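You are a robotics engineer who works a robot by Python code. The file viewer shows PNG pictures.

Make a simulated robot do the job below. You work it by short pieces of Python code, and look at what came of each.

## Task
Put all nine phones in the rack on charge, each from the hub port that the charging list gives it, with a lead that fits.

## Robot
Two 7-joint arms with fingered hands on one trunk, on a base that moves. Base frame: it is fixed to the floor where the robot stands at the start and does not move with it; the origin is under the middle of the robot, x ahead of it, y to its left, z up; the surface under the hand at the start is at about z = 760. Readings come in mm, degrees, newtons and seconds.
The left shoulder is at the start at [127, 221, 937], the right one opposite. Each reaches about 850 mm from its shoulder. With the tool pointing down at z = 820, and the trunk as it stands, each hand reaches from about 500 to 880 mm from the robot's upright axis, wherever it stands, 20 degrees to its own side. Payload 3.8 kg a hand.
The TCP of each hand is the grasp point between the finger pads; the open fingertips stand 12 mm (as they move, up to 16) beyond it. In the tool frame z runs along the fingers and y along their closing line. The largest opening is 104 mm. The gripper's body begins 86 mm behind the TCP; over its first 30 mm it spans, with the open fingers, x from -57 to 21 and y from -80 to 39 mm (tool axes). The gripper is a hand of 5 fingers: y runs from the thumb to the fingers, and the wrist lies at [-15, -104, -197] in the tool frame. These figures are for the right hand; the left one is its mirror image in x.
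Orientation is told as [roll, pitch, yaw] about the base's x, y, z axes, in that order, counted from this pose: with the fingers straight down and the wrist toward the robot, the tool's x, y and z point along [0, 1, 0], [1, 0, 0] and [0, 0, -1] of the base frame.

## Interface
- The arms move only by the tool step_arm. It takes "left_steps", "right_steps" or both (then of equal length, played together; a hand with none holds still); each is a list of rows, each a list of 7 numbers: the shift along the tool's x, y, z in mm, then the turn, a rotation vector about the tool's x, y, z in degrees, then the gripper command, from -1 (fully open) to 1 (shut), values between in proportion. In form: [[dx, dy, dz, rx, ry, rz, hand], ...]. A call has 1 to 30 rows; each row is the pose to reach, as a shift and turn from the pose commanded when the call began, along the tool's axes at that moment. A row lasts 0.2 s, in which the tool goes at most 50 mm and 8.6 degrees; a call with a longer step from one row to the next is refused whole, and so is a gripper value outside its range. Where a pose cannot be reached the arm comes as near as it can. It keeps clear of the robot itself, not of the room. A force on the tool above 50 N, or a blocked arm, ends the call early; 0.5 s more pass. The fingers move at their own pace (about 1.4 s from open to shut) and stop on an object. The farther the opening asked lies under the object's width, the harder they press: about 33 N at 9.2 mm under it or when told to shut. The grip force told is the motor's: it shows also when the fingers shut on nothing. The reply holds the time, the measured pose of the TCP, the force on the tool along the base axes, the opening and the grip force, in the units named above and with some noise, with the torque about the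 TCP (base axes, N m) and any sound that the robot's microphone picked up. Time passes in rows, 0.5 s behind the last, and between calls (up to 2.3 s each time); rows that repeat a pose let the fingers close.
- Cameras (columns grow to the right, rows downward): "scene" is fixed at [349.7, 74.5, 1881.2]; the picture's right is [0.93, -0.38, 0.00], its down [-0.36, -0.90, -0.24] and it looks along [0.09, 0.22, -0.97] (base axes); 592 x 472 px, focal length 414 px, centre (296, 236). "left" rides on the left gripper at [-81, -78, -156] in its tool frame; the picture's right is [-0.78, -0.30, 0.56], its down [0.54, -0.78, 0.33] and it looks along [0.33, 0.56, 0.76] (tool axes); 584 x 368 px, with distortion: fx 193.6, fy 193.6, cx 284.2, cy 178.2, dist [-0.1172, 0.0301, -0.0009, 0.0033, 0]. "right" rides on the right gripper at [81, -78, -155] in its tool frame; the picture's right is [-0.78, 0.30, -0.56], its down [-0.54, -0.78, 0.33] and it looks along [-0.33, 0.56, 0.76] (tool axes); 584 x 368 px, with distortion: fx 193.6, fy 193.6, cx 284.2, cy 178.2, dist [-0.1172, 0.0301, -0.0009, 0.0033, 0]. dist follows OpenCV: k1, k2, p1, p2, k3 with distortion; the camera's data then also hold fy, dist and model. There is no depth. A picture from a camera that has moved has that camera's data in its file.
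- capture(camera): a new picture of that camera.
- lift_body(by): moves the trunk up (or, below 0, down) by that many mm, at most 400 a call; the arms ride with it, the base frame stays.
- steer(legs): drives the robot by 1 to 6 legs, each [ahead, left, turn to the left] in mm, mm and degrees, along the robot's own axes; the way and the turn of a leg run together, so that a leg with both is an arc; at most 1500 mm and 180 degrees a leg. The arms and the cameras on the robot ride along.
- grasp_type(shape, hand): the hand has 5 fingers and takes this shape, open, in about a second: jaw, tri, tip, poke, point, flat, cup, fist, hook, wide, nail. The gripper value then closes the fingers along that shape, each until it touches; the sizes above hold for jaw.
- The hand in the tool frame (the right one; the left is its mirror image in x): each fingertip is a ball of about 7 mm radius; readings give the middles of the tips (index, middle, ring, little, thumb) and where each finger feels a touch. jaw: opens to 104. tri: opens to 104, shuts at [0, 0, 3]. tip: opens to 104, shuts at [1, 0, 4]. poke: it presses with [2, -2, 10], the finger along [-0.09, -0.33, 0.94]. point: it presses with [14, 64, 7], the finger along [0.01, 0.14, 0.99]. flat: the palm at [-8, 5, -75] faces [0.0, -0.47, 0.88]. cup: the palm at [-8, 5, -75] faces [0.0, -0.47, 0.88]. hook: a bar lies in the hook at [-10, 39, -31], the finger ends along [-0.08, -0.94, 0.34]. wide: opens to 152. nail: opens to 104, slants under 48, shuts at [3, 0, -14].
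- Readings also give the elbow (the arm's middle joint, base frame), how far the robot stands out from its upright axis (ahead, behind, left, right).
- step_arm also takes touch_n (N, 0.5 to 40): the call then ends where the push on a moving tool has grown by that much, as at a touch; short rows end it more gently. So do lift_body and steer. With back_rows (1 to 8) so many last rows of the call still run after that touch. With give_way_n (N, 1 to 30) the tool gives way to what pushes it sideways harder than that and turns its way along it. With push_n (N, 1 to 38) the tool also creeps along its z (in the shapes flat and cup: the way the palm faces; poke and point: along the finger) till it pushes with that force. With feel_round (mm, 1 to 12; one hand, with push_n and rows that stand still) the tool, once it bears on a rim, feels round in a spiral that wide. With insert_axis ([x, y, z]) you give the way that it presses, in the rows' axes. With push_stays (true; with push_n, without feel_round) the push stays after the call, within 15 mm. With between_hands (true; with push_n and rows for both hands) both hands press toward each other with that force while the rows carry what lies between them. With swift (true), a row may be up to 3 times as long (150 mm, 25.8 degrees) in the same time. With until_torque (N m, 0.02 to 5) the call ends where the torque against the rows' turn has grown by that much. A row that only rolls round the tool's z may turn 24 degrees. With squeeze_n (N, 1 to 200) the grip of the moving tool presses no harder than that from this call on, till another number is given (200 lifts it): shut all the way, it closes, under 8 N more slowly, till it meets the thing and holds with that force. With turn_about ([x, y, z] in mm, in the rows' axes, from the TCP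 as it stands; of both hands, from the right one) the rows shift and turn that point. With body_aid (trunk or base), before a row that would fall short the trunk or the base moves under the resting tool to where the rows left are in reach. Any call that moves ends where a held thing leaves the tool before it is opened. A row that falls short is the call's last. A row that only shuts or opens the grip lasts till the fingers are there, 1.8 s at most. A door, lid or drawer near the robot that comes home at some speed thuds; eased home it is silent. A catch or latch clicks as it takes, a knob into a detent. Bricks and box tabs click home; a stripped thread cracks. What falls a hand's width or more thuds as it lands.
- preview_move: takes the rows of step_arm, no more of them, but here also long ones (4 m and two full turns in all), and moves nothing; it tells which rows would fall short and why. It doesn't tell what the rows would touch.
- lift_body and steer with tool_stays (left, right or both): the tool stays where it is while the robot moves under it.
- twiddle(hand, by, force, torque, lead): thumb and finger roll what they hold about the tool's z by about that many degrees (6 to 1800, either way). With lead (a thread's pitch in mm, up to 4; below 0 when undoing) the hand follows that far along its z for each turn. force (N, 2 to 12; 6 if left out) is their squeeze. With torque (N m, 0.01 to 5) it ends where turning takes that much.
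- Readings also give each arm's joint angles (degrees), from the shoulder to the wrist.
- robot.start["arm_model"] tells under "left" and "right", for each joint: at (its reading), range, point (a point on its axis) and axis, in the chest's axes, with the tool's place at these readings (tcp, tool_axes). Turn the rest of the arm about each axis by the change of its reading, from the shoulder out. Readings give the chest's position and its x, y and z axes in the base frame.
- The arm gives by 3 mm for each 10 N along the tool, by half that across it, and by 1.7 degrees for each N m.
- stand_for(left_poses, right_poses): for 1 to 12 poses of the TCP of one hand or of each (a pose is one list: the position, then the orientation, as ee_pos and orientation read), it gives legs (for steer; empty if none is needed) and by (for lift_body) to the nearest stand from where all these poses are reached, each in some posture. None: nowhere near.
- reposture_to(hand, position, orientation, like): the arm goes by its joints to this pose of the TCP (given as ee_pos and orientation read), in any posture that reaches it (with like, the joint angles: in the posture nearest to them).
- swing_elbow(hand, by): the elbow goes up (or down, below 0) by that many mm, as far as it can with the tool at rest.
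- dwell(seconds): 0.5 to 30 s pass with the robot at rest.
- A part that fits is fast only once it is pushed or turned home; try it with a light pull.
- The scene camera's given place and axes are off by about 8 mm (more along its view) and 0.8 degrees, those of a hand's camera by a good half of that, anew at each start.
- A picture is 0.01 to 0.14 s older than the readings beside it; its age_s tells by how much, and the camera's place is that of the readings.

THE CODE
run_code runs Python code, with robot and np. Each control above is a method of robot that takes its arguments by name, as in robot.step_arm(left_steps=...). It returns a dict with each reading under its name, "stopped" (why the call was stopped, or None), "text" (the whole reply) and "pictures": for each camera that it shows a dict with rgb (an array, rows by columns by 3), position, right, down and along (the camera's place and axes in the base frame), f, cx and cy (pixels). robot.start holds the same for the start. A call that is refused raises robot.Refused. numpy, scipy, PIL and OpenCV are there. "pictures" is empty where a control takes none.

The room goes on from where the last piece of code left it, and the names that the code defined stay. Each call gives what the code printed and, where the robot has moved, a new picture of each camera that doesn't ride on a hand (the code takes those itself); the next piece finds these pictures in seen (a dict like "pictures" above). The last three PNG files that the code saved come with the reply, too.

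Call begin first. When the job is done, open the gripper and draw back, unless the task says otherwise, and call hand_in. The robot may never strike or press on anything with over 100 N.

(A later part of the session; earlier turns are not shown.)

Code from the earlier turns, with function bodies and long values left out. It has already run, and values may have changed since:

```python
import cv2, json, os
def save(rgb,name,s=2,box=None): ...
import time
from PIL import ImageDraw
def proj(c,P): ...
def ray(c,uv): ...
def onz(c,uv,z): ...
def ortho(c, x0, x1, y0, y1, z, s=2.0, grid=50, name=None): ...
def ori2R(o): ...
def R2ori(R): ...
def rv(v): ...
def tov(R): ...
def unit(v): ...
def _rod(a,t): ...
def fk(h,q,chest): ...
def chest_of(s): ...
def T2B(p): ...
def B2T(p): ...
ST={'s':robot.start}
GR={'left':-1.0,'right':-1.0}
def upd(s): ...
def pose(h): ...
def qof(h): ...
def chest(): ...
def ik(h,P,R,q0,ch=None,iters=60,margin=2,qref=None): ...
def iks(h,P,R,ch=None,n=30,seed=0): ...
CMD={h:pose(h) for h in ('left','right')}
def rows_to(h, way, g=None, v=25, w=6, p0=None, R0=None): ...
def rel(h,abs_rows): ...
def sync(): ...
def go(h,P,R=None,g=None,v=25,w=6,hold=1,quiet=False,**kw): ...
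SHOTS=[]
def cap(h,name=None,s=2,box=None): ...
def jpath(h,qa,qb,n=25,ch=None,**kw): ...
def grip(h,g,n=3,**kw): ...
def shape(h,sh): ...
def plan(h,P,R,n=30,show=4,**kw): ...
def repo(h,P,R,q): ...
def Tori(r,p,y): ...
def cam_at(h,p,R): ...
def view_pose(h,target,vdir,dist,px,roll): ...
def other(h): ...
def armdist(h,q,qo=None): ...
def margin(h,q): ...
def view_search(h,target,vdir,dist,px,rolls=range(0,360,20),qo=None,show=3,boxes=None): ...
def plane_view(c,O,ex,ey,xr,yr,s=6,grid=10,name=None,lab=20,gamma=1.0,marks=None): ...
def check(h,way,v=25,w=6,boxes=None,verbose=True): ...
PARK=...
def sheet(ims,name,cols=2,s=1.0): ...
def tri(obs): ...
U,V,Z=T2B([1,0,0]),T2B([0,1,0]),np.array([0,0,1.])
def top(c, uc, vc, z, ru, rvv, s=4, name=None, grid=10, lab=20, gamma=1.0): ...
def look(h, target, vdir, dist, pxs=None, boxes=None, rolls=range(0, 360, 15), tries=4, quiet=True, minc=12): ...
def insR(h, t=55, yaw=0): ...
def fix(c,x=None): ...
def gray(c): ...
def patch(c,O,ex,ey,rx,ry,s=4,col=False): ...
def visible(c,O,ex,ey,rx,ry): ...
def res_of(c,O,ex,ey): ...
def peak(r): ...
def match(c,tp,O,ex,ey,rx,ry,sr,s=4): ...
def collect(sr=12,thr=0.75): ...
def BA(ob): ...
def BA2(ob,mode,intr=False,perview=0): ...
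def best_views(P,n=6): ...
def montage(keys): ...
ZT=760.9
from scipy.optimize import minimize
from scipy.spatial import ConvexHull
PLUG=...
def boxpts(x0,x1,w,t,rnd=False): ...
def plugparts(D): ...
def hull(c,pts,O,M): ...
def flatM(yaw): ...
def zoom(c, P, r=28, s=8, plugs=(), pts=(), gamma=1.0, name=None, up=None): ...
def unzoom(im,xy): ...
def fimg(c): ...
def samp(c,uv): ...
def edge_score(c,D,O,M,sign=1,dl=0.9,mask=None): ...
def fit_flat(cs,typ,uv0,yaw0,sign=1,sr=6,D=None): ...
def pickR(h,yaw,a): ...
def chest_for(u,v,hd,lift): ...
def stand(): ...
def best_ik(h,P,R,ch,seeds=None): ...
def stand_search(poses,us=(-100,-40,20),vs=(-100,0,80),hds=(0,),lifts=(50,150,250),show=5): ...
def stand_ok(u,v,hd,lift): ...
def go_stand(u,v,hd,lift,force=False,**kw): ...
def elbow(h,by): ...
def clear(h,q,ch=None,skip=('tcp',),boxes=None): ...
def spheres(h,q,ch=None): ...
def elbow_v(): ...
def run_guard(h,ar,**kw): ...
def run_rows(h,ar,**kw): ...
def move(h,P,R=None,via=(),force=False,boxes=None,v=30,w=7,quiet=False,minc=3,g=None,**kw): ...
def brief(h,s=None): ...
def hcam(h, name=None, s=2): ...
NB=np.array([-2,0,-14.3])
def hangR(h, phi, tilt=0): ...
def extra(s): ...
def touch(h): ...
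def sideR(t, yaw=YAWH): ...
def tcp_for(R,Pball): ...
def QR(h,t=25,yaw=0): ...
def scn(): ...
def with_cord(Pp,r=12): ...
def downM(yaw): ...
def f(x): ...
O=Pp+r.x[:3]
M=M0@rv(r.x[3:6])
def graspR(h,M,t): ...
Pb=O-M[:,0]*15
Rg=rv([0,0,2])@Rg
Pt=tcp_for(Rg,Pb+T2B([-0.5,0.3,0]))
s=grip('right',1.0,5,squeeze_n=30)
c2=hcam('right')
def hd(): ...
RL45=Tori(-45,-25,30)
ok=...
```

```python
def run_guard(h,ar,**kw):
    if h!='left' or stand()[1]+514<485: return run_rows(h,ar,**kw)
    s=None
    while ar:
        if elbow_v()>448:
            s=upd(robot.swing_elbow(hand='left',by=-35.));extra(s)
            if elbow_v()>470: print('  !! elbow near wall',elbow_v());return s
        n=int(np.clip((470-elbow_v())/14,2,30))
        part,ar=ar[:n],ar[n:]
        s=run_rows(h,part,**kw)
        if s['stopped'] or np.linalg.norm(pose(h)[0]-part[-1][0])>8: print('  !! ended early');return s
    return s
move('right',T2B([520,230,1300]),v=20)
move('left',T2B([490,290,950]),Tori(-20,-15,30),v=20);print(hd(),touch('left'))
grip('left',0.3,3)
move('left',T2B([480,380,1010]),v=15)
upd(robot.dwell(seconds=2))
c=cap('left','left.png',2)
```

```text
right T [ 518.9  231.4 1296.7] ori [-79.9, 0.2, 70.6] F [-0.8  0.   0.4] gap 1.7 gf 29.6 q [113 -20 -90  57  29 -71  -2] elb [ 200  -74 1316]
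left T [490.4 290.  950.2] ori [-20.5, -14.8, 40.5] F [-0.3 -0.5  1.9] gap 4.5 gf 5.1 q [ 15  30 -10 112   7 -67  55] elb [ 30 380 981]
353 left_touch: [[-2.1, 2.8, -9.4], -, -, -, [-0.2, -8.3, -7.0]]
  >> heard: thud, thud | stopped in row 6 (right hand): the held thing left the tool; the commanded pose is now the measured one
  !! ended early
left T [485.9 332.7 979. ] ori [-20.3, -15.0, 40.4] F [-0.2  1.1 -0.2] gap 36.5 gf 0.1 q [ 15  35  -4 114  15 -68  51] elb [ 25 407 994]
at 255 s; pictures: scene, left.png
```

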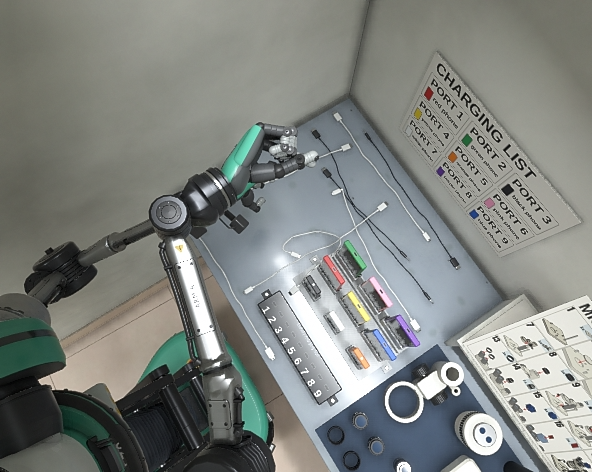

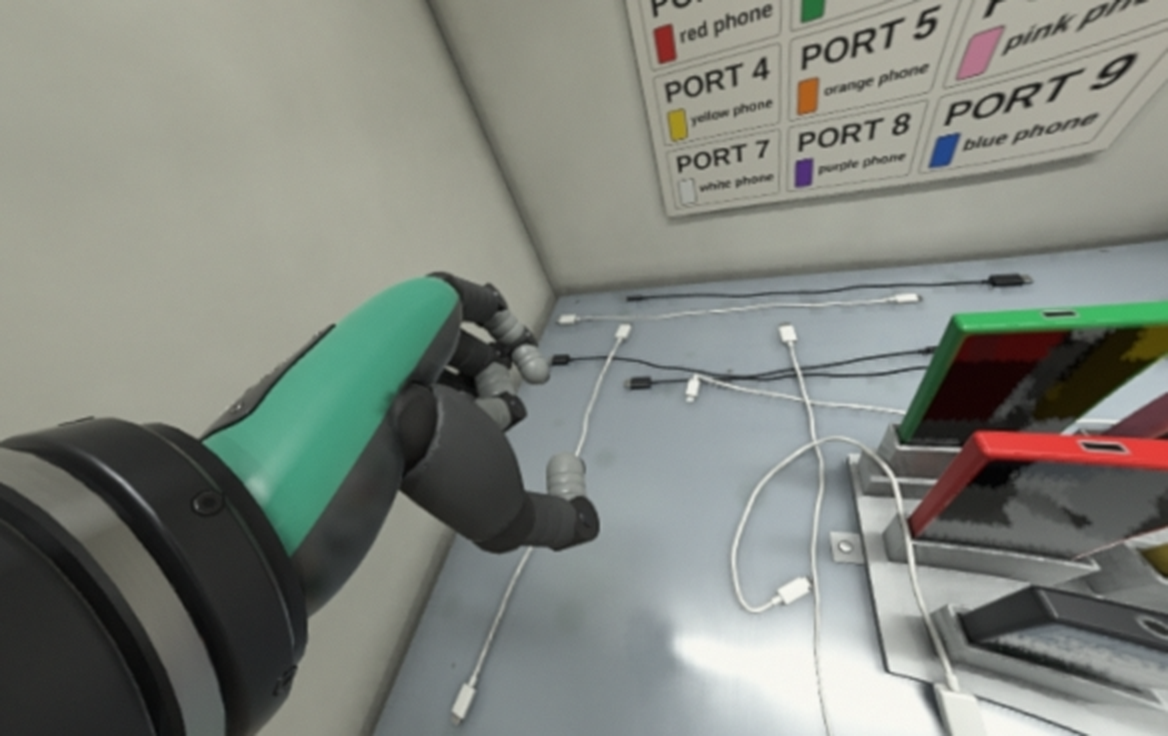

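```python
print(ST['s']['text'])
rs=[c for c in SHOTS if c['hand']=='right'][-3:]
ims=[]
for c in rs+[cap('right')]:
    d=dict(c);d.update(cam_at('right',c['tcp'],c['R']));ims.append(zoom(d,c['tcp'],30,7,gamma=.6,up=c['R'][:,1]))
sheet(ims,'o1.png',4,0.9)
save(seen['scene']['rgb'],'scene.png',4,(220,100,420,330))
```

```text
t: 255.3
left_ee_pos: [416.7, 416.0, 978.9]
left_orientation: [-20.3, -15.0, 40.4]
left_ft_force: [0.1, 0.4, 0.7]
left_mean force: [-0.15, 0.01, -0.08]
left_wrist_torque: [0.0, 0.01, -0.02]
left_finger_gap: 36.5
left_gripper_force: 0.1
left_shape: nail
left_fingertips: [[-1.5, 24.5, -13.4], [8.1, -3.4, -47.2], [24.7, -6.8, -56.3], [36.5, -8.0, -61.9], [-1.5, -26.0, -14.3]]
left_joint angles: [14.6, 34.9, -3.5, 113.6, 15.3, -67.7, 51.0]
left_elbow: [-49.1, 404.5, 994.5]
right_ee_pos: [467.1, 322.5, 1297.4]
right_orientation: [-79.9, 0.2, 70.7]
right_ft_force: [-0.6, 0.7, -0.1]
right_mean force: [0.01, -0.23, 0.07]
right_wrist_torque: [0.0, 0.0, -0.01]
right_finger_gap: 0.2
right_gripper_force: 29.0
right_shape: tip
right_fingertips: [[3.0, -6.0, 0.8], [-8.9, -3.9, -47.5], [-25.2, -7.3, -55.0], [-36.1, -7.8, -62.2], [-7.9, 0.9, 1.2]]
right_joint angles: [112.9, -19.4, -90.0, 57.3, 28.8, -70.8, -1.6]
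right_elbow: [211.3, -37.2, 1311.9]
trunk travel left (down, up): [-299.0, 157.0]
robot x, y, heading: [-78.0, 3.8, 10.4]
stands out: [609.0, 387.0, 460.0, 323.0]
chest position: [-91.2, 4.3, 1225.9]
chest axes: [[0.9809, 0.1827, -0.0666], [-0.1831, 0.9831, -0.0002], [0.0655, 0.0124, 0.9978]]
at 257 s; pictures: o1.png, scene.png
```

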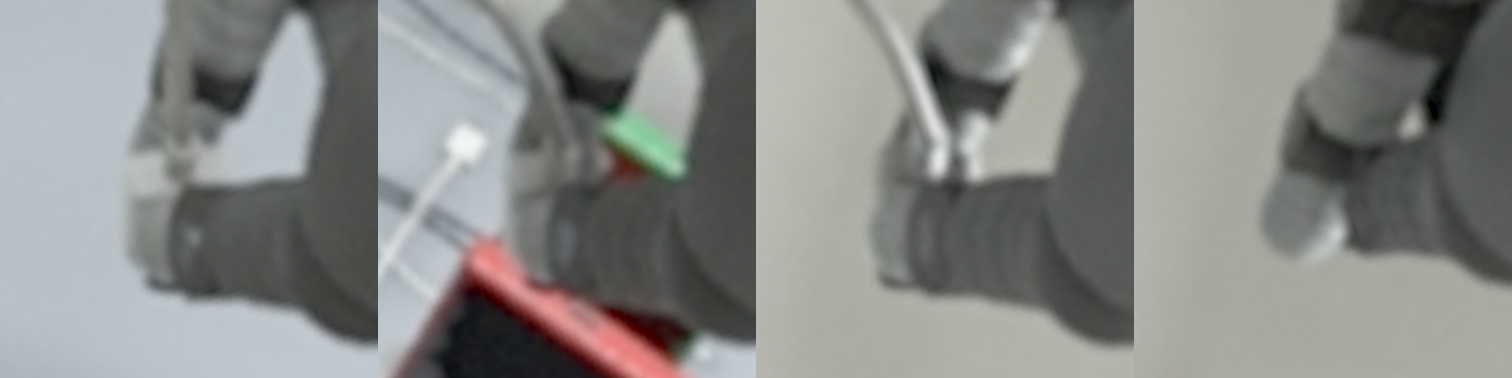

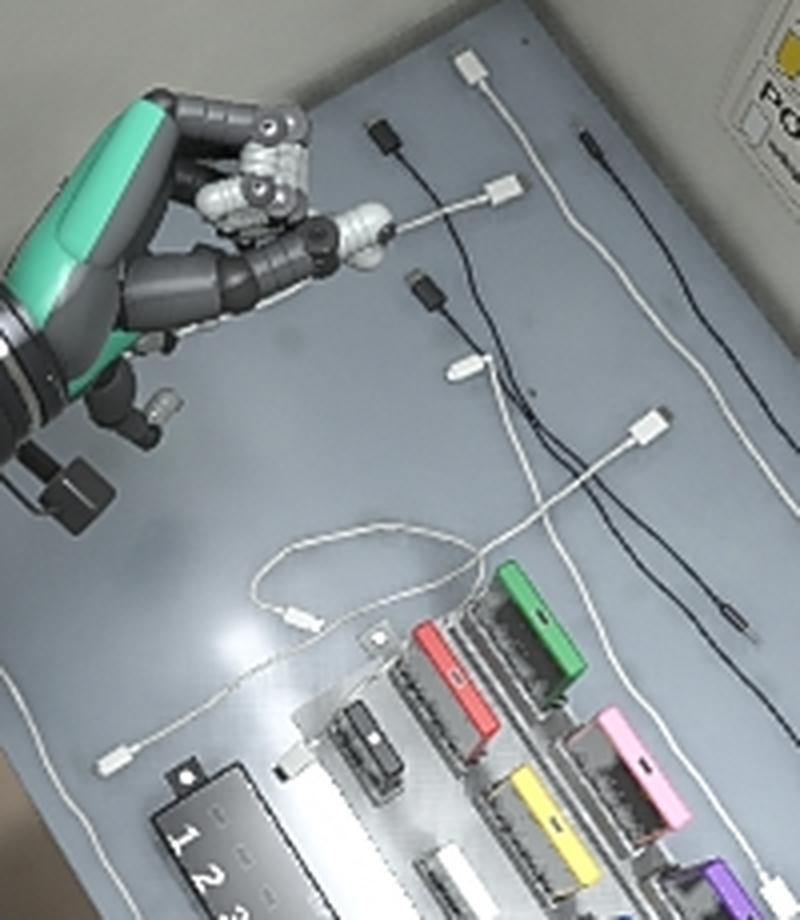

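```python
grip('right',0.4,2)
PARK['right']=(T2B([430,-150,1100]),Tori(0,-20,30))
move('right',*PARK['right'],via=[(T2B([470,0,1250]),Tori(-20,-40,30))])
grip('left',0.55,2)
move('left',T2B([540,330,900]),Tori(0,0,0))
c=fix(cap('left'));top(c,520,240,766,130,130,4,'o1.png',20)
```

```text
right T [ 429.8 -149.3 1102.6] ori [0.2, -19.9, 40.6] F [0.1 0.6 0.2] gap 30.0 gf 0.1 q [ 75  73 -65 123  67 -46  27] elb [  60 -472 1203]
left T [539.4 331.2 900.8] ori [0.2, 0.1, 10.6] F [-0.7 -0.4  0.3] gap 22.6 gf 0.2 q [ 39  34 -22  80  34 -68  13] elb [ 114  396 1040]
at 269 s; pictures: scene, o1.png
```

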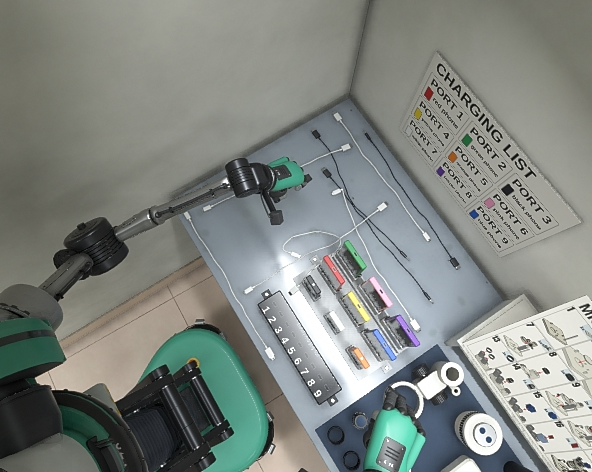

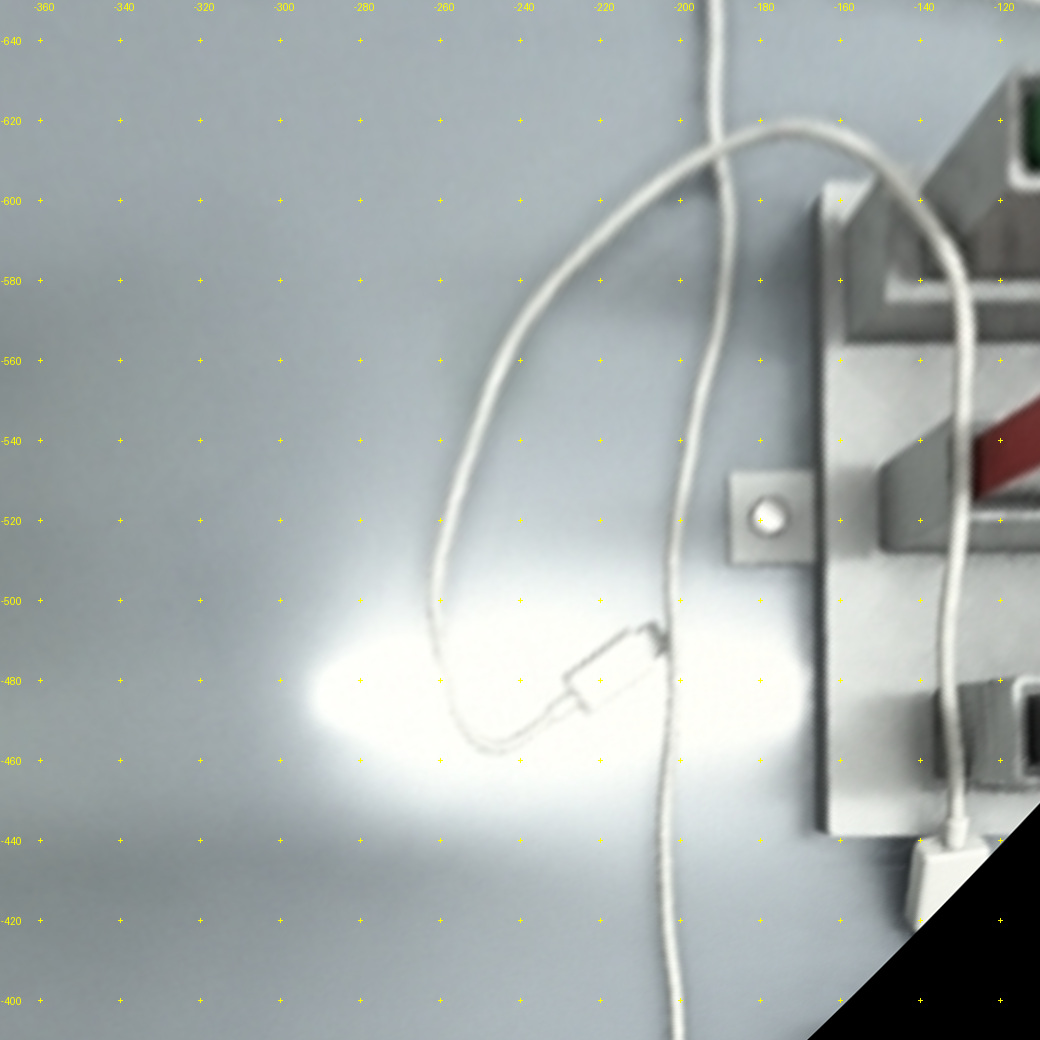

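```python
move('left',T2B([470,270,860]),Tori(0,0,0))
c=hcam('left');O,M=fit_flat([c],'C',(482,218),-55);i1=zoom(c,O,35,7,[(PLUG['C'],O,M)])
Pc=O-M[:,0]*12
shape('left','poke');print(ST['s']['left_fingertips'])
Rk=Tori(0,0,0);PK=np.array([-2,-2,10.])
move('left',np.r_[Pc[:2],800]-Rk@PK,Rk)
c=hcam('left');i2=zoom(c,O,35,7,[(PLUG['C'],O,M)]);sheet([i1,i2],'o1.png')
```

```text
left T [469.4 270.4 860.5] ori [0.1, -0.2, 10.7] F [-0.2 -0.5 -0.4] gap 22.6 gf 0.0 q [ 24  36 -23  99  25 -69  26] elb [  60  402 1008]
  fit C centre [482.2 216.7] yaw -52.4 score 5.16
[[-1.5, 6.9, 4.8], [8.4, -3.7, -45.0], [25.0, -6.8, -49.0], [37.9, -7.6, -58.1], [-9.9, 1.2, -39.7]]
left T [484.8 218.7 809.1] ori [0.1, -0.1, 10.5] F [-0.   0.4 -0.3] gap 0.0 gf 0.1 q [ 26  27 -29  90  17 -64  29] elb [ 77 362 990]
at 273 s; pictures: scene, o1.png
```

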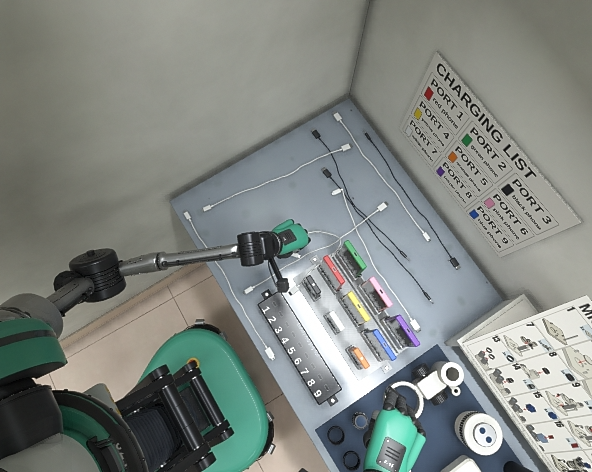

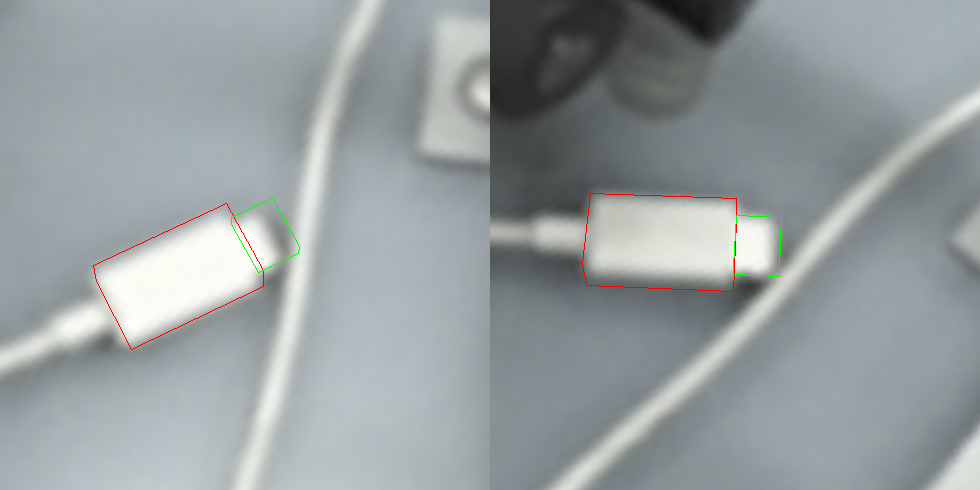

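```python
Rk=Tori(0,-30,0);PK=np.array([-1.5,6.9,4.8])
move('left',np.r_[Pc[:2],ZT+22]-Rk@PK,Rk,v=10,minc=-10)
s=go('left',np.r_[Pc[:2],ZT+8]-Rk@PK,Rk,v=1,touch_n=2.5);print(touch('left'))
p,Rr=pose('left');print('ball z above table',(p+Rr@np.array(s['left_fingertips'][0]))[2]-ZT)
go('left',p+T2B([-5,45,-0.3]),v=5);print(touch('left'))
go('left',CMD['left'][0]+Z*60,v=15)
move('left',T2B([470,300,860]),Tori(0,0,0));shape('left','nail');grip('left',0.55,2)
c=hcam('left');top(c,490,250,766,90,90,4,'o1.png',20)
```

```text
left T [471.4 220.4 783.8] ori [-0.2, -30.1, 10.6] F [-0.2 -0.2  0. ] gap 0.0 gf 0.0 q [  3  22 -20  95 -24 -27  49] elb [-27 339 950]
  >> stopped in row 13 (left hand): touch
left T [472.2 219.5 773.9] ori [-0.2, -30.1, 10.7] F [-1.2 -0.1  1.5] gap 0.0 gf 0.1 q [  3  21 -21  93 -26 -26  51] elb [-23 339 949]
left_touch: [[-0.7, -0.5, 9.4], -, -, -, -]
ball z above table 10.648475253481706
left T [468.4 265.1 772.7] ori [-0.2, -30.1, 10.7] F [0.2 0.7 0.1] gap 0.0 gf 0.0 q [  2  28 -18  93 -21 -23  51] elb [-32 368 957]
None
left T [466.6 266.  833.6] ori [-0.2, -30.0, 10.7] F [0.4 0.4 0.2] gap 0.0 gf 0.0 q [  2  34 -19 104 -12 -32  48] elb [-29 399 979]
left T [470.7 300.9 861.1] ori [0.1, 0.1, 10.3] F [ 0.1  0.3 -0.9] gap 0.0 gf 0.1 q [ 28  45 -30  97  34 -64  29] elb [  62  438 1036]
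at 286 s; pictures: scene, o1.png
```

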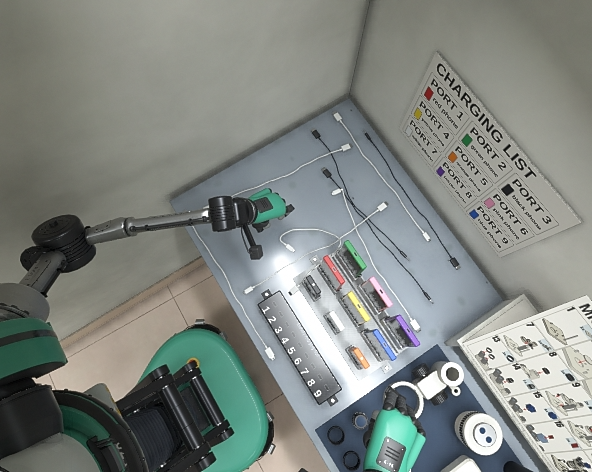

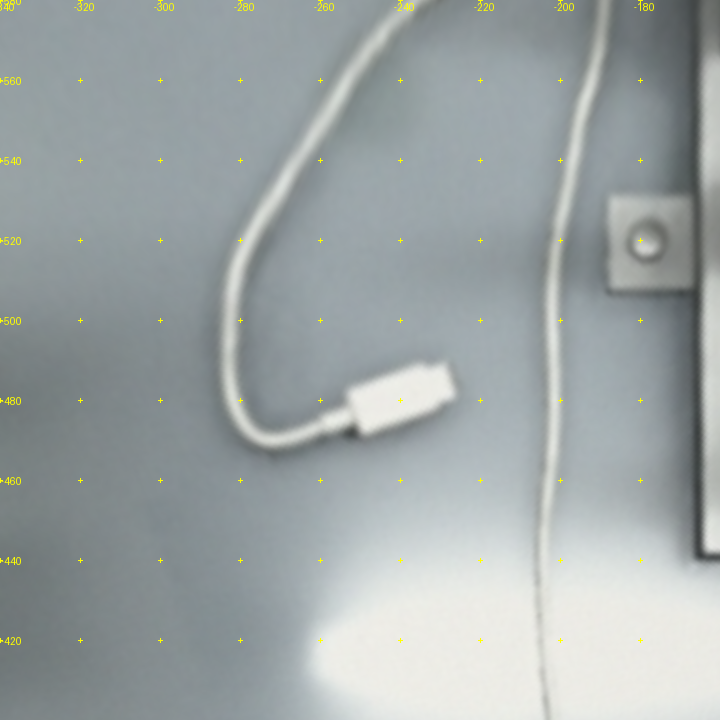

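```python
def tips(h): return np.array(ST['s'][h+'_fingertips'])[[0,4]]
def gstate(h): print('  ',h,'t',ST['s']['t'],'gap',ST['s'][h+'_finger_gap'],'gf',ST['s'][h+'_gripper_force'],'tips',tips(h).tolist(),touch(h))
def nailR(h,yaw): return pickR(h,yaw,0)@rv([-3,0,0])
def nail_hover(h,typ,uv,yaw,sign=1,flip=False,hz=16,via=(),name='o1.png',minc=3):
    D=PLUG[typ];nb=NB*[1 if h=='left' else -1,1,1]
    R=nailR(h,yaw+(180 if flip else 0));P=T2B([uv[0],uv[1],ZT+8+hz])-R@nb
    if ST['s'][h+'_shape']!='nail': shape(h,'nail')
    g=1-2*(D['W']+11)/104
    if abs(GR[h]-g)>0.02: grip(h,g,1)
    if move(h,P+Z*45,R,via=via,quiet=True,minc=minc) is None: return None
    move(h,P,R,v=15,force=True)
    c=hcam(h);O,M=fit_flat([c],typ,uv,yaw,sign,sr=4)
    p,Rr=pose(h);zoom(c,O,35,7,[(D,O,M)],list(p+tips(h)@Rr.T),gamma=.7,name=name)
    return O,M
def nail_grab(h,typ,O,M,flip=False,push=6,sq=7,lift=25,off=0):
    D=PLUG[typ];nb=NB*[1 if h=='left' else -1,1,1]
    yaw=np.degrees(np.arctan2(*B2T(M[:,0])[1::-1]));R=nailR(h,yaw+(180 if flip else 0))
    Pc=O-M[:,0]*(D['L']/2+off);P=np.r_[Pc[:2],ZT+7.5]-R@nb
    go(h,P+Z*2,R,v=5,quiet=True,hold=0)
    p,Rc=CMD[h];run_rows(h,[(p,Rc,GR[h])]*8,push_n=push);brief(h);gstate(h)
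    p,Rc=CMD[h];run_rows(h,[(p,Rc,1.0)]*6,push_n=push,squeeze_n=sq);brief(h);gstate(h)
    go(h,CMD[h][0]+Z*lift,v=8,quiet=True);gstate(h)
print(nailR('left',-70).T@Z, 'thumb lower if y comp >0')
O,M=fit_flat([c],'C',(480,241),-70)
O,M=nail_hover('left','C',B2T(O-M[:,0]*10.5)[:2],-70)
```

```text
[ 0.          0.05233596 -0.99862953] thumb lower if y comp >0
  fit C centre [481.2 242. ] yaw -69.5 score 4.75
left T [483.1 243.6 769.6] ori [0.3, -2.9, 30.2] F [-0.3  0.5  0.1] gap 23.6 gf 0.0 q [ 26  28 -36  85   2 -65  56] elb [ 74 360 987]
  fit C centre [479.4 243.4] yaw -66.4 score 3.88
at 289 s; pictures: scene, o1.png
```

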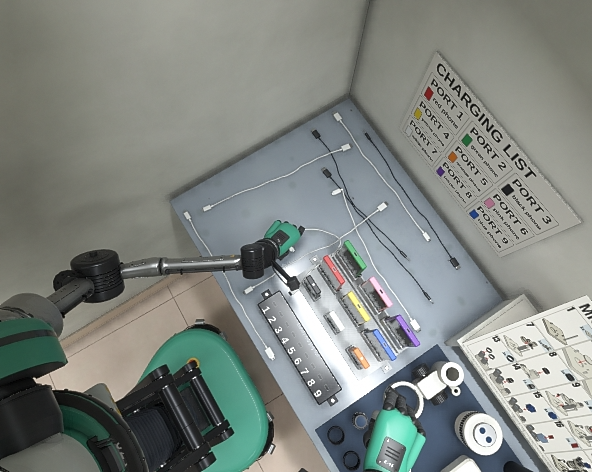

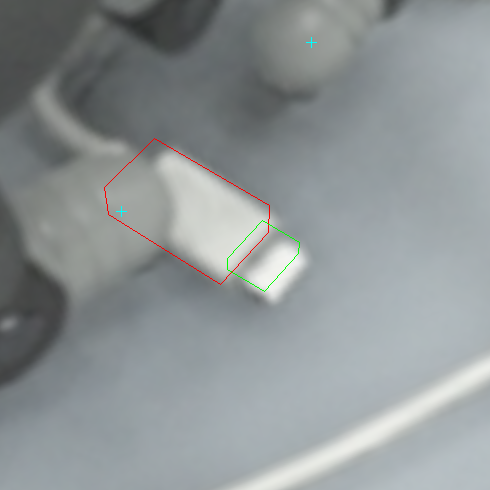

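```python
M=flatM(-69);O=T2B([480.3,242.3,ZT+3.2])+M[:,0]*10.5
nail_grab('left','C',O,M)
c=hcam('left');p,Rr=pose('left');zoom(c,p+Rr@NB,30,7,gamma=.7,name='o1.png')
```

```text
left T [482.5 243.2 753. ] ori [0.2, -3.1, 31.4] F [-1.2 -0.2  4.6] gap 23.9 gf 0.0 q [ 27  27 -37  82   1 -63  58] elb [ 77 357 988]
   left t 291.2 gap 23.9 gf 0.0 tips [[-3.2, 19.3, -13.8], [-1.0, -19.8, -15.4]] left_touch: [-, -, -, -, [0.0, -20.1, -8.0]]
left T [482.3 241.9 753. ] ori [0.2, -3.2, 31.3] F [-1.   0.2  5. ] gap 7.0 gf 4.9 q [ 27  27 -37  82   1 -63  59] elb [ 76 356 984]
   left t 292.9 gap 7.0 gf 4.9 tips [[-2.9, 8.9, -13.6], [-2.6, -13.6, -16.0]] left_touch: [[-3.9, 3.3, -11.8], -, -, -, [-1.6, -8.1, -11.5]]
   left t 294.2 gap 3.7 gf 7.3 tips [[-4.3, 7.5, -13.7], [-3.4, -13.1, -15.7]] left_touch: [[-2.4, 2.7, -12.1], -, -, -, [-2.0, -8.5, -9.6]]
at 294 s; pictures: scene, o1.png
```

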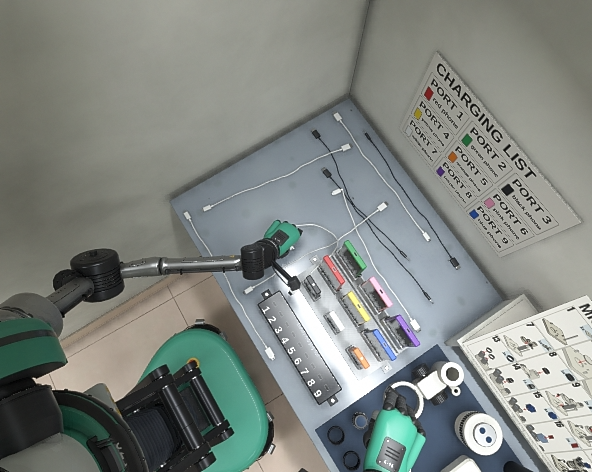

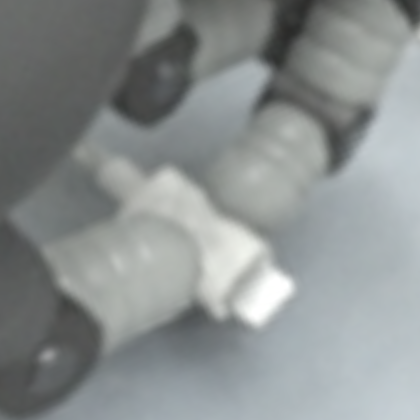

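```python
grip('left',1.0,2,squeeze_n=3);gstate('left')
for k in range(4):
    upd(robot.dwell(seconds=8));gstate('left')
c=hcam('left');p,Rr=pose('left');zoom(c,p+Rr@NB,30,7,gamma=.7,name='o1.png')
```

```text
left t 295.1 gap 3.7 gf 3.2 tips [[-4.4, 8.2, -13.7], [-2.2, -12.7, -14.7]] left_touch: [[-2.9, 2.9, -10.6], -, -, -, [-2.6, -7.9, -9.9]]
   left t 303.1 gap 3.8 gf 2.8 tips [[-4.4, 8.2, -13.7], [-2.2, -12.7, -14.7]] left_touch: [[-3.3, 3.3, -10.4], -, -, -, [-2.4, -7.7, -10.5]]
   left t 311.1 gap 3.8 gf 3.1 tips [[-4.4, 8.2, -13.7], [-2.2, -12.7, -14.7]] left_touch: [[-2.9, 3.4, -11.0], -, -, -, [-1.9, -8.0, -9.8]]
   left t 319.1 gap 3.8 gf 3.0 tips [[-4.4, 8.2, -13.7], [-2.2, -12.7, -14.7]] left_touch: [[-2.6, 3.4, -11.5], -, -, -, [-1.3, -8.4, -10.2]]
   left t 327.1 gap 3.8 gf 3.1 tips [[-4.4, 8.2, -13.7], [-2.2, -12.7, -14.7]] left_touch: [[-2.4, 2.6, -11.6], -, -, -, [-2.1, -8.1, -10.4]]
at 327 s; pictures: scene, o1.png
```

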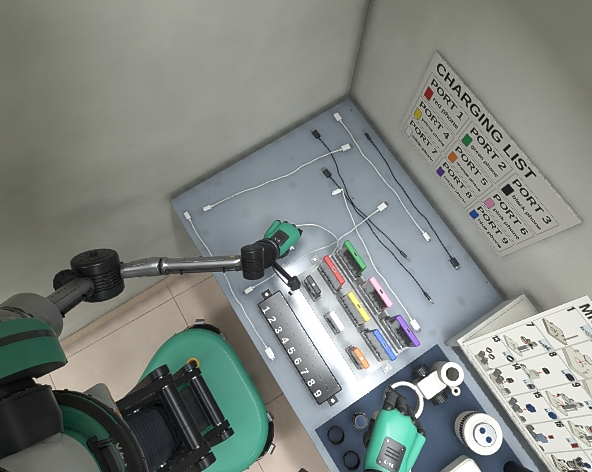

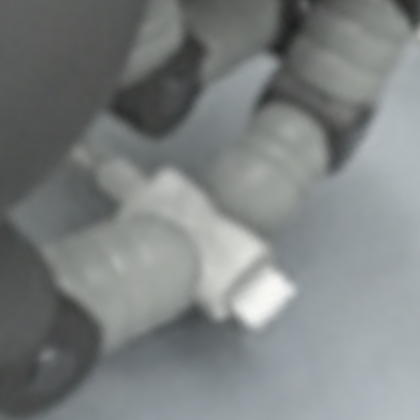

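```python
move('left',T2B([500,260,950]),Tori(0,-10,20),v=15,w=5);gstate('left')
move('left',T2B([520,270,1120]),Tori(-35,-30,35),v=15,w=5);gstate('left')
move('left',T2B([460,280,1360]),hangR('left',0),v=15,w=5);gstate('left')
move('right',T2B([440,150,1000]),QR('right',25,10),via=[(T2B([430,-50,1050]),QR('right',10,10))])
c=fix(cap('right','right.png',1.5))
```

```text
left T [500.6 262.3 949.3] ori [-0.3, -10.6, 30.5] F [ 0.9 -1.2 -1. ] gap 3.8 gf 3.2 q [ 34  34 -30 105   8 -82  51] elb [  95  396 1022]
   left t 330.4 gap 3.8 gf 3.2 tips [[-4.4, 8.2, -13.7], [-2.2, -12.7, -14.7]] left_touch: [[-2.5, 3.2, -11.1], -, -, -, [-1.8, -7.9, -8.9]]
left T [ 520.4  271.7 1119.5] ori [-35.3, -29.8, 45.4] F [ 0.  -0.5 -0.9] gap 3.8 gf 3.1 q [ 27  36 -12 120   8 -64  66] elb [  71  410 1019]
   left t 334.3 gap 3.8 gf 3.1 tips [[-4.4, 8.2, -13.7], [-2.2, -12.7, -14.7]] left_touch: [[-3.1, 3.0, -11.1], -, -, -, [-1.5, -7.8, -8.9]]
left T [ 459.1  280.8 1361. ] ori [-90.2, 0.0, 100.4] F [ 0.5  0.  -1.1] gap 3.8 gf 3.2 q [ 50  12 -18 125 -37 -95 113] elb [ 178  293 1048]
   left t 339.1 gap 3.8 gf 3.2 tips [[-4.4, 8.2, -13.7], [-2.2, -12.7, -14.7]] left_touch: [[-3.2, 2.9, -11.7], -, -, -, [-2.5, -8.2, -9.2]]
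right T [ 441.9  148.1 1000.7] ori [24.8, 0.0, 20.5] F [-0.1  0.   0.1] gap 30.0 gf 0.1 q [ 72  18 -74  92  46 -62  73] elb [ 219 -265 1131]
at 342 s; pictures: scene, right.png
```

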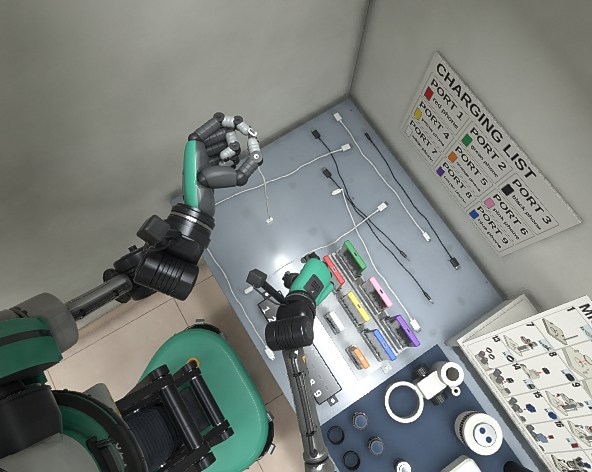

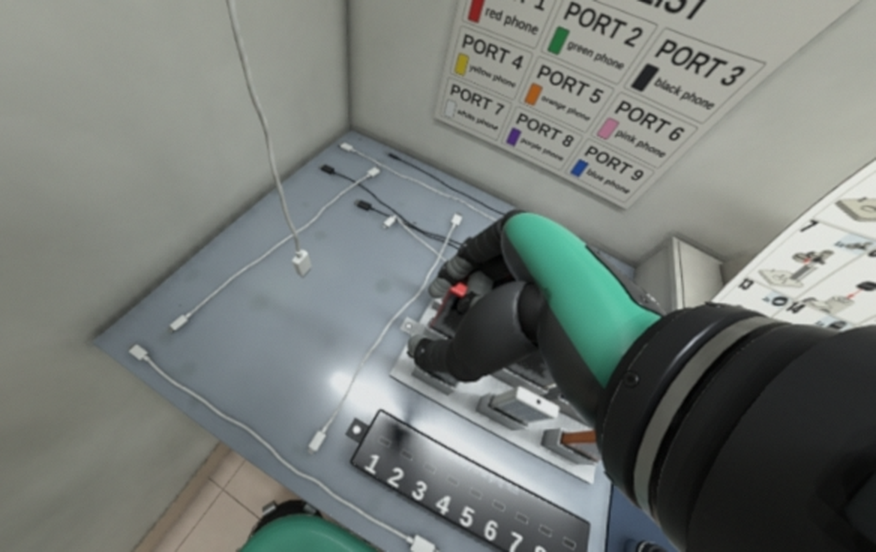

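```python
PLUG['A'].update(bl=8.,bw=5.);PLUG['C'].update(bl=8.,bw=4.6);PLUG['B'].update(bl=8.,bw=4.6)
def plugparts(D): 
    if 'parts' not in D or D.get('key')!=[D[k] for k in('L','W','T','sl','sw','st')]:
        D['parts']=(boxpts(-D['L'],0,D['W'],D['T'],D.get('round')),boxpts(0,D['sl'],D['sw'],D['st'],D.get('round')),boxpts(-D['L']-D['bl'],-D['L'],D['bw'],D['bw'],True));D['key']=[D[k] for k in('L','W','T','sl','sw','st')]
    return D['parts']
def outline(uv,n):
    hh=cv2.convexHull(uv.astype(np.float32))[:,0].astype(float);b=np.roll(hh,-1,0);L=np.linalg.norm(b-hh,axis=1)+1e-9
    cum=np.r_[0,np.cumsum(L)];t=(np.arange(n)+.5)/n*cum[-1];k=np.searchsorted(cum,t)-1
    dv=(b-hh)[k]/L[k,None];p=hh[k]+dv*(t-cum[k])[:,None];nn=np.stack([dv[:,1],-dv[:,0]],-1)
    if ((p-hh.mean(0))*nn).sum()<0:nn=-nn
    return p,nn,hh,cum[-1]
def inside(p,hh,m=0.3):
    b=np.roll(hh,-1,0);e=b-hh;e/=np.linalg.norm(e,axis=1,keepdims=True)+1e-9
    cr=e[None,:,0]*(p[:,None,1]-hh[None,:,1])-e[None,:,1]*(p[:,None,0]-hh[None,:,0])
    return (cr>-m).all(1)|(cr<m).all(1)
def samp2(c,uv): return cv2.remap(fimg(c),uv[:,0].astype(np.float32)[None],uv[:,1].astype(np.float32)[None],cv2.INTER_CUBIC,borderMode=cv2.BORDER_REPLICATE)[0]
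def pscore(c,D,O,M,dl=0.8):
    parts=plugparts(D);uv=proj(c,O+np.vstack(parts)@M.T);k=np.cumsum([0]+[len(p) for p in parts])
    pb,nb,hb,Lb=outline(uv[k[0]:k[1]],64);P=[pb];N=[nb];Wt=[np.full(64,Lb/64)]
    for i in (1,2):
        p,n,hh,L=outline(uv[k[i]:k[i+1]],32);m=~inside(p,hb);P.append(p[m]);N.append(n[m]);Wt.append(np.full(m.sum(),L/32))
    P=np.vstack(P);N=np.vstack(N);Wt=np.concatenate(Wt)
    if 'occ' in c: Wt=Wt*(1-cv2.remap(c['occ'],P[:,0].astype(np.float32)[None],P[:,1].astype(np.float32)[None],cv2.INTER_LINEAR)[0])
    s=samp2(c,np.vstack([P-N*dl,P+N*dl]));d=s[:len(P)]-s[len(P):]
    g=np.sqrt(d.mean(1)**2+2*(d[:,0]-d[:,2])**2)
    g=np.sqrt(np.minimum(g,60)+2)
    return (g*Wt).sum()/(Wt.sum()+1e-6),Wt.sum()
def fit6(cs,typ,O0,M0,sp=4.,sa=(25,8,8),nstart=250,prior=(0.002,0.002),seed=0,D=None,verbose=True,tf=None):
    D=D or PLUG[typ];rng=np.random.default_rng(seed);C0=O0-M0[:,0]*D['L']*0.4
    ws=np.sqrt([pscore(c,D,*(tf[i](O0,M0) if tf else (O0,M0)))[1] for i,c in enumerate(cs)]);ws=ws/ws.sum()
    sa=np.array(sa,float)
    def un(x):
        M=M0@rv([x[3]*5,x[4]*3,x[5]*3]);return C0+x[:3]+M[:,0]*D['L']*0.4,M
    def f(x,dl):
        O,M=un(x);return -sum(w*pscore(c,D,*(tf[i](O,M) if tf else (O,M)),dl)[0] for i,(w,c) in enumerate(zip(ws,cs)))+prior[0]*(x[:3]@x[:3])+prior[1]*(x[3:]@x[3:])
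    X=np.c_[rng.normal(0,sp/2,(nstart,3)),rng.normal(0,1,(nstart,3))*sa/2/[5,3,3]];X[0]=0
    sc=np.array([f(x,2.0) for x in X]);res=[]
    for i in np.argsort(sc)[:4]:
        x=X[i]
        for dl,st in ((1.6,1.0),(0.8,0.5)):
            r=minimize(f,x,args=(dl,),method='Nelder-Mead',options=dict(xatol=.04,fatol=1e-3,maxfev=350,initial_simplex=x+np.vstack([np.zeros(6),np.eye(6)*st])));x=r.x
        res.append((r.fun,x))
    res.sort(key=lambda a:a[0]);O,M=un(res[0][1])
    if verbose: print('  fit6',[round(-a[0],2) for a in res],'dx',res[0][1][:3].round(1),'drot',(res[0][1][3:]*[5,3,3]).round(1))
    return O,M
def desc(O,M):
    n=B2T(M[:,2]);d=B2T(M[:,0]);print('  plug O',B2T(O).round(1),'axis',d.round(3),'normal yaw',round(np.degrees(np.arctan2(n[1],n[0])),1))
def zoom(c,P,r=28,s=8,plugs=(),pts=(),gamma=1.0,name=None,up=None):
    vd=unit(P-c['position'])
    ey=-(Z if up is None else up);ey=ey-vd*(ey@vd)
    if np.linalg.norm(ey)<0.2: ey=-U-vd*(-U@vd)
    ey=unit(ey);ex=np.cross(ey,vd)
    im=plane_view(c,P,ex,ey,(-r,r),(-r,r),s,0,None,gamma=gamma);d=ImageDraw.Draw(im)
    def pp(X):
        X=np.atleast_2d(X)-c['position'];t=((P-c['position'])@vd)/(X@vd);Y=c['position']+X*t[:,None]-P
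        return np.stack([(Y@ex+r)*s,(Y@ey+r)*s],-1)
    for D,O,M in plugs:
        for part,col in zip(plugparts(D),((255,0,0),(0,255,0),(255,160,0))):
            uv=pp(O+part@M.T);hh=uv[ConvexHull(uv).vertices];d.line([tuple(a) for a in np.vstack([hh,hh[:1]])],fill=col)
    for X in pts:
        X=np.atleast_2d(X);uv=pp(X)
        if len(X)==1: a,b=uv[0];d.line([(a-5,b),(a+5,b)],fill=(0,255,255));d.line([(a,b-5),(a,b+5)],fill=(0,255,255))
        else: d.line([tuple(a) for a in uv],fill=(0,255,255))
    im.zinfo=(c,P,ex,ey,r,s)
    if name: im.save(name)
    return im
ctop=hcam('right')
Pp,e=tri([(ctop,(201,176)),(scn(),(269.5,218))]);print(B2T(Pp),e)
RSIDE=Tori(-15.5,-60,23.6)
move('right',Pp+T2B([85,-80,45]),RSIDE,boxes=with_cord(Pp))
cs=hcam('right')
t0=time.time();O,M=fit6([ctop,cs],'A',Pp-Z*10,downM(0),sp=8,sa=(50,12,12),nstart=600);desc(O,M);print(time.time()-t0)
sheet([zoom(c_,O+Z*10,30,8,[(PLUG['A'],O,M)]) for c_ in (ctop,cs)],'o1.png')
```

```text
[461.97333047 298.779168   907.57469622] [0.4, 0.3]
right T [547.  220.9 951.5] ori [-15.5, -60.1, 34.3] F [-0.5  0.3 -0.6] gap 30.1 gf 0.0 q [ 62 -14 -97  47 -46 -61 109] elb [ 183 -103 1079]
  fit6 [np.float64(3.61), np.float64(3.61), np.float64(3.58), np.float64(3.57)] dx [ 3.4  3.2 -0.7] drot [ 9.3  5.  14.1]
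  plug O [465.2 303.7 897.2] axis [-0.066  0.249 -0.966] normal yaw -8.6
4.629767417907715
at 345 s; pictures: scene, o1.png
```

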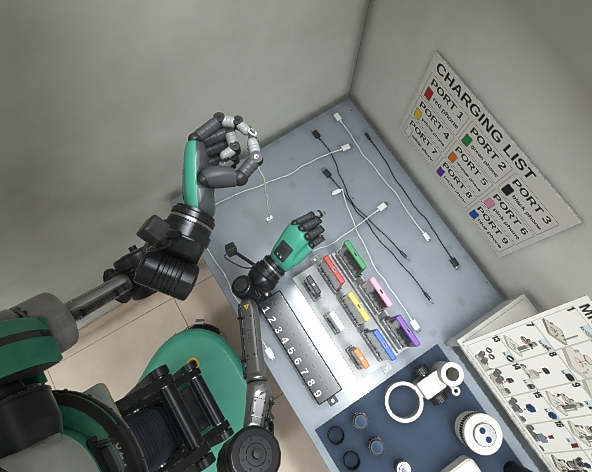

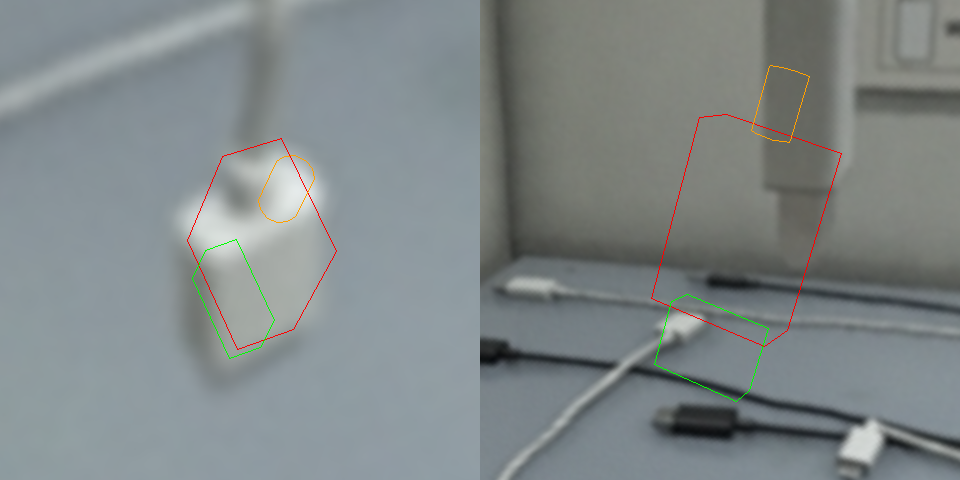

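```python
def fit_hang(cs,typ,c0,uv0,P0,rng_=30,verbose=True):
    D=PLUG[typ];v=ray(c0,uv0);t0=(P0-c0['position'])@v;G=[]
    ex=unit(np.cross(v,U));ey=np.cross(v,ex)
    for t in np.arange(-rng_,rng_+1,2.5):
        for a,b in ((0,0),(2.5,0),(-2.5,0),(0,2.5),(0,-2.5)):
            C=c0['position']+v*(t0+t)+ex*a+ey*b
            for tw in ([0] if D.get('round') else range(-90,90,20)):
                M=downM(tw);O=C-Z*D['L']/2
                G.append((sum(pscore(c,D,O,M,1.6)[0] for c in cs),O,M))
    G.sort(key=lambda a:-a[0]);res=[]
    for g in G[:3]:
        O,M=fit6(cs,typ,g[1],g[2],sp=3,sa=(25,16,16),nstart=150,verbose=False)
        res.append((sum(pscore(c,D,O,M)[0] for c in cs)/len(cs),O,M))
    res.sort(key=lambda a:-a[0])
    if verbose: print('  scores',[round(float(r[0]),2) for r in res]);desc(*res[0][1:])
    return res[0][1:]
t0=time.time();O,M=fit_hang([ctop,cs],'A',ctop,(201,176),Pp);print(time.time()-t0)
sheet([zoom(c_,O+Z*10,30,8,[(PLUG['A'],O,M)]) for c_ in (ctop,cs)],'o1.png')
```

```text
scores [4.13, 4.07, 4.0]
  plug O [460.8 293.4 910.3] axis [ 0.088  0.047 -0.995] normal yaw -81.4
16.737550020217896
at 345 s; pictures: o1.png
```

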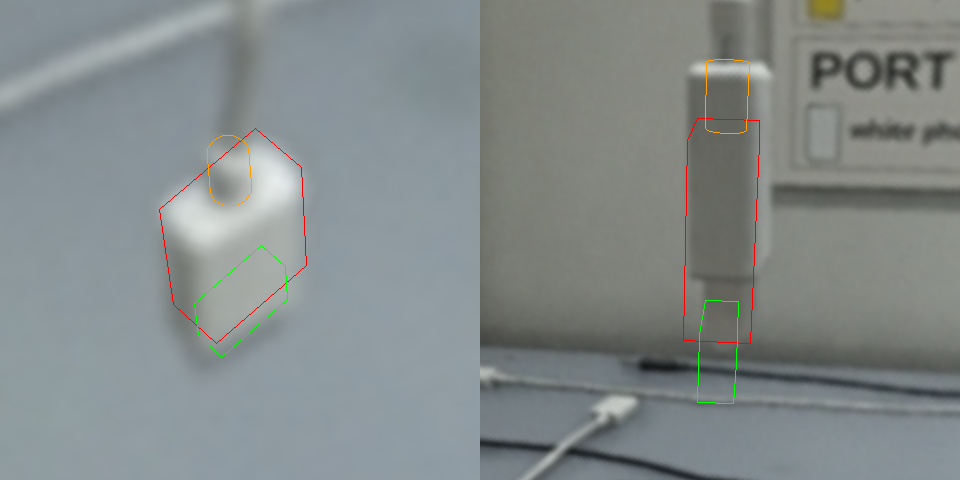

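```python
move('right',T2B([440,160,990]),QR('right',25,10),via=[(T2B([500,190,1000]),RSIDE)])
pb=CMD['left'][0]+CMD['left'][1]@NB
Rn=hangR('left',-65);move('left',pb+T2B([0,-15,0])-Rn@NB,Rn,v=15,w=5);gstate('left')
upd(robot.dwell(seconds=2))
ctop=hcam('right');sc=scn()
Pg0=pb+T2B([0,-15,-435])
za=zoom(ctop,Pg0,70,4);zb=zoom(sc,Pg0,70,4);sheet([za,zb],'o1.png')
```

```text
right T [440.8 160.8 988.6] ori [25.3, -0.1, 20.2] F [ 0.7 -0.3  0.2] gap 30.1 gf 0.1 q [ 63  13 -65  91  38 -67  68] elb [ 205 -239 1085]
left T [ 451.8  252.2 1360.9] ori [-90.0, 0.3, 35.6] F [0.  0.6 0.3] gap 3.8 gf 3.0 q [ 46  18  17 117  54 -79  77] elb [ 156  339 1043]
   left t 351.8 gap 3.8 gf 3.0 tips [[-4.4, 8.2, -13.7], [-2.2, -12.7, -14.7]] left_touch: [[-3.3, 2.7, -11.2], -, -, -, [-1.1, -7.7, -7.9]]
at 354 s; pictures: scene, o1.png
```

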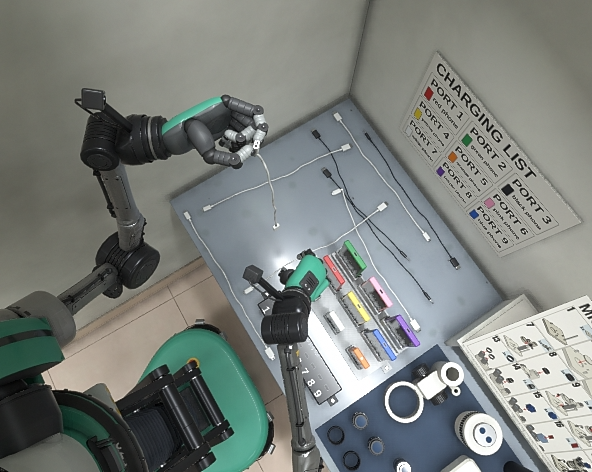

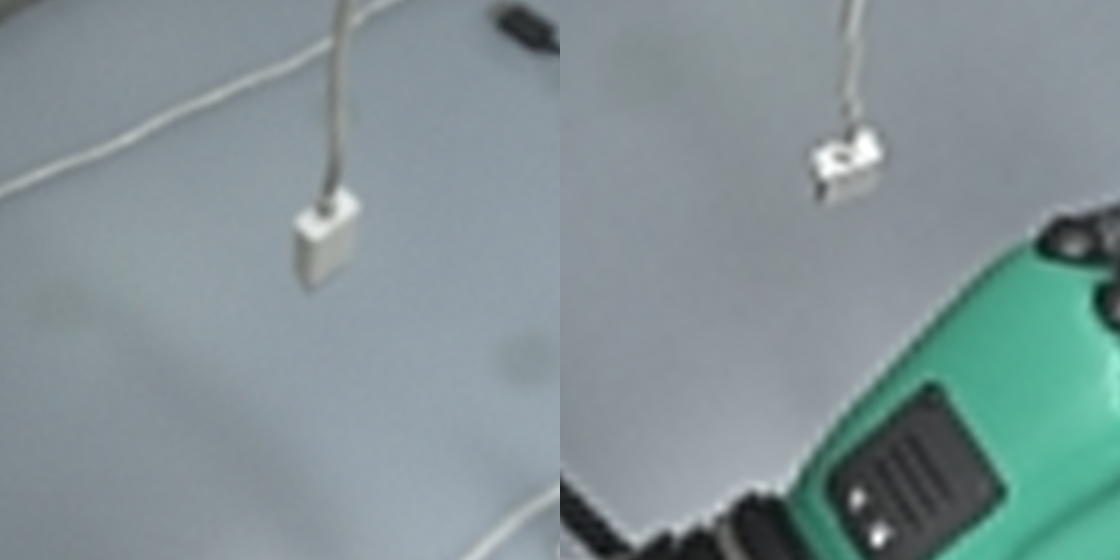

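```python
ims=[]
for k in range(8):
    upd(robot.dwell(seconds=0.5 if k<5 else 3));c_=hcam('right');ims.append(zoom(c_,Pg0+T2B([5,-5,10]),35,4))
sheet(ims,'o1.png',4);gstate('left')
```

```text
left t 365.4 gap 3.8 gf 2.2 tips [[-4.4, 8.2, -13.7], [-2.2, -12.7, -14.7]] left_touch: [[-3.4, 2.4, -10.7], -, -, -, [-2.4, -8.4, -8.6]]
at 365 s; pictures: scene, o1.png
```

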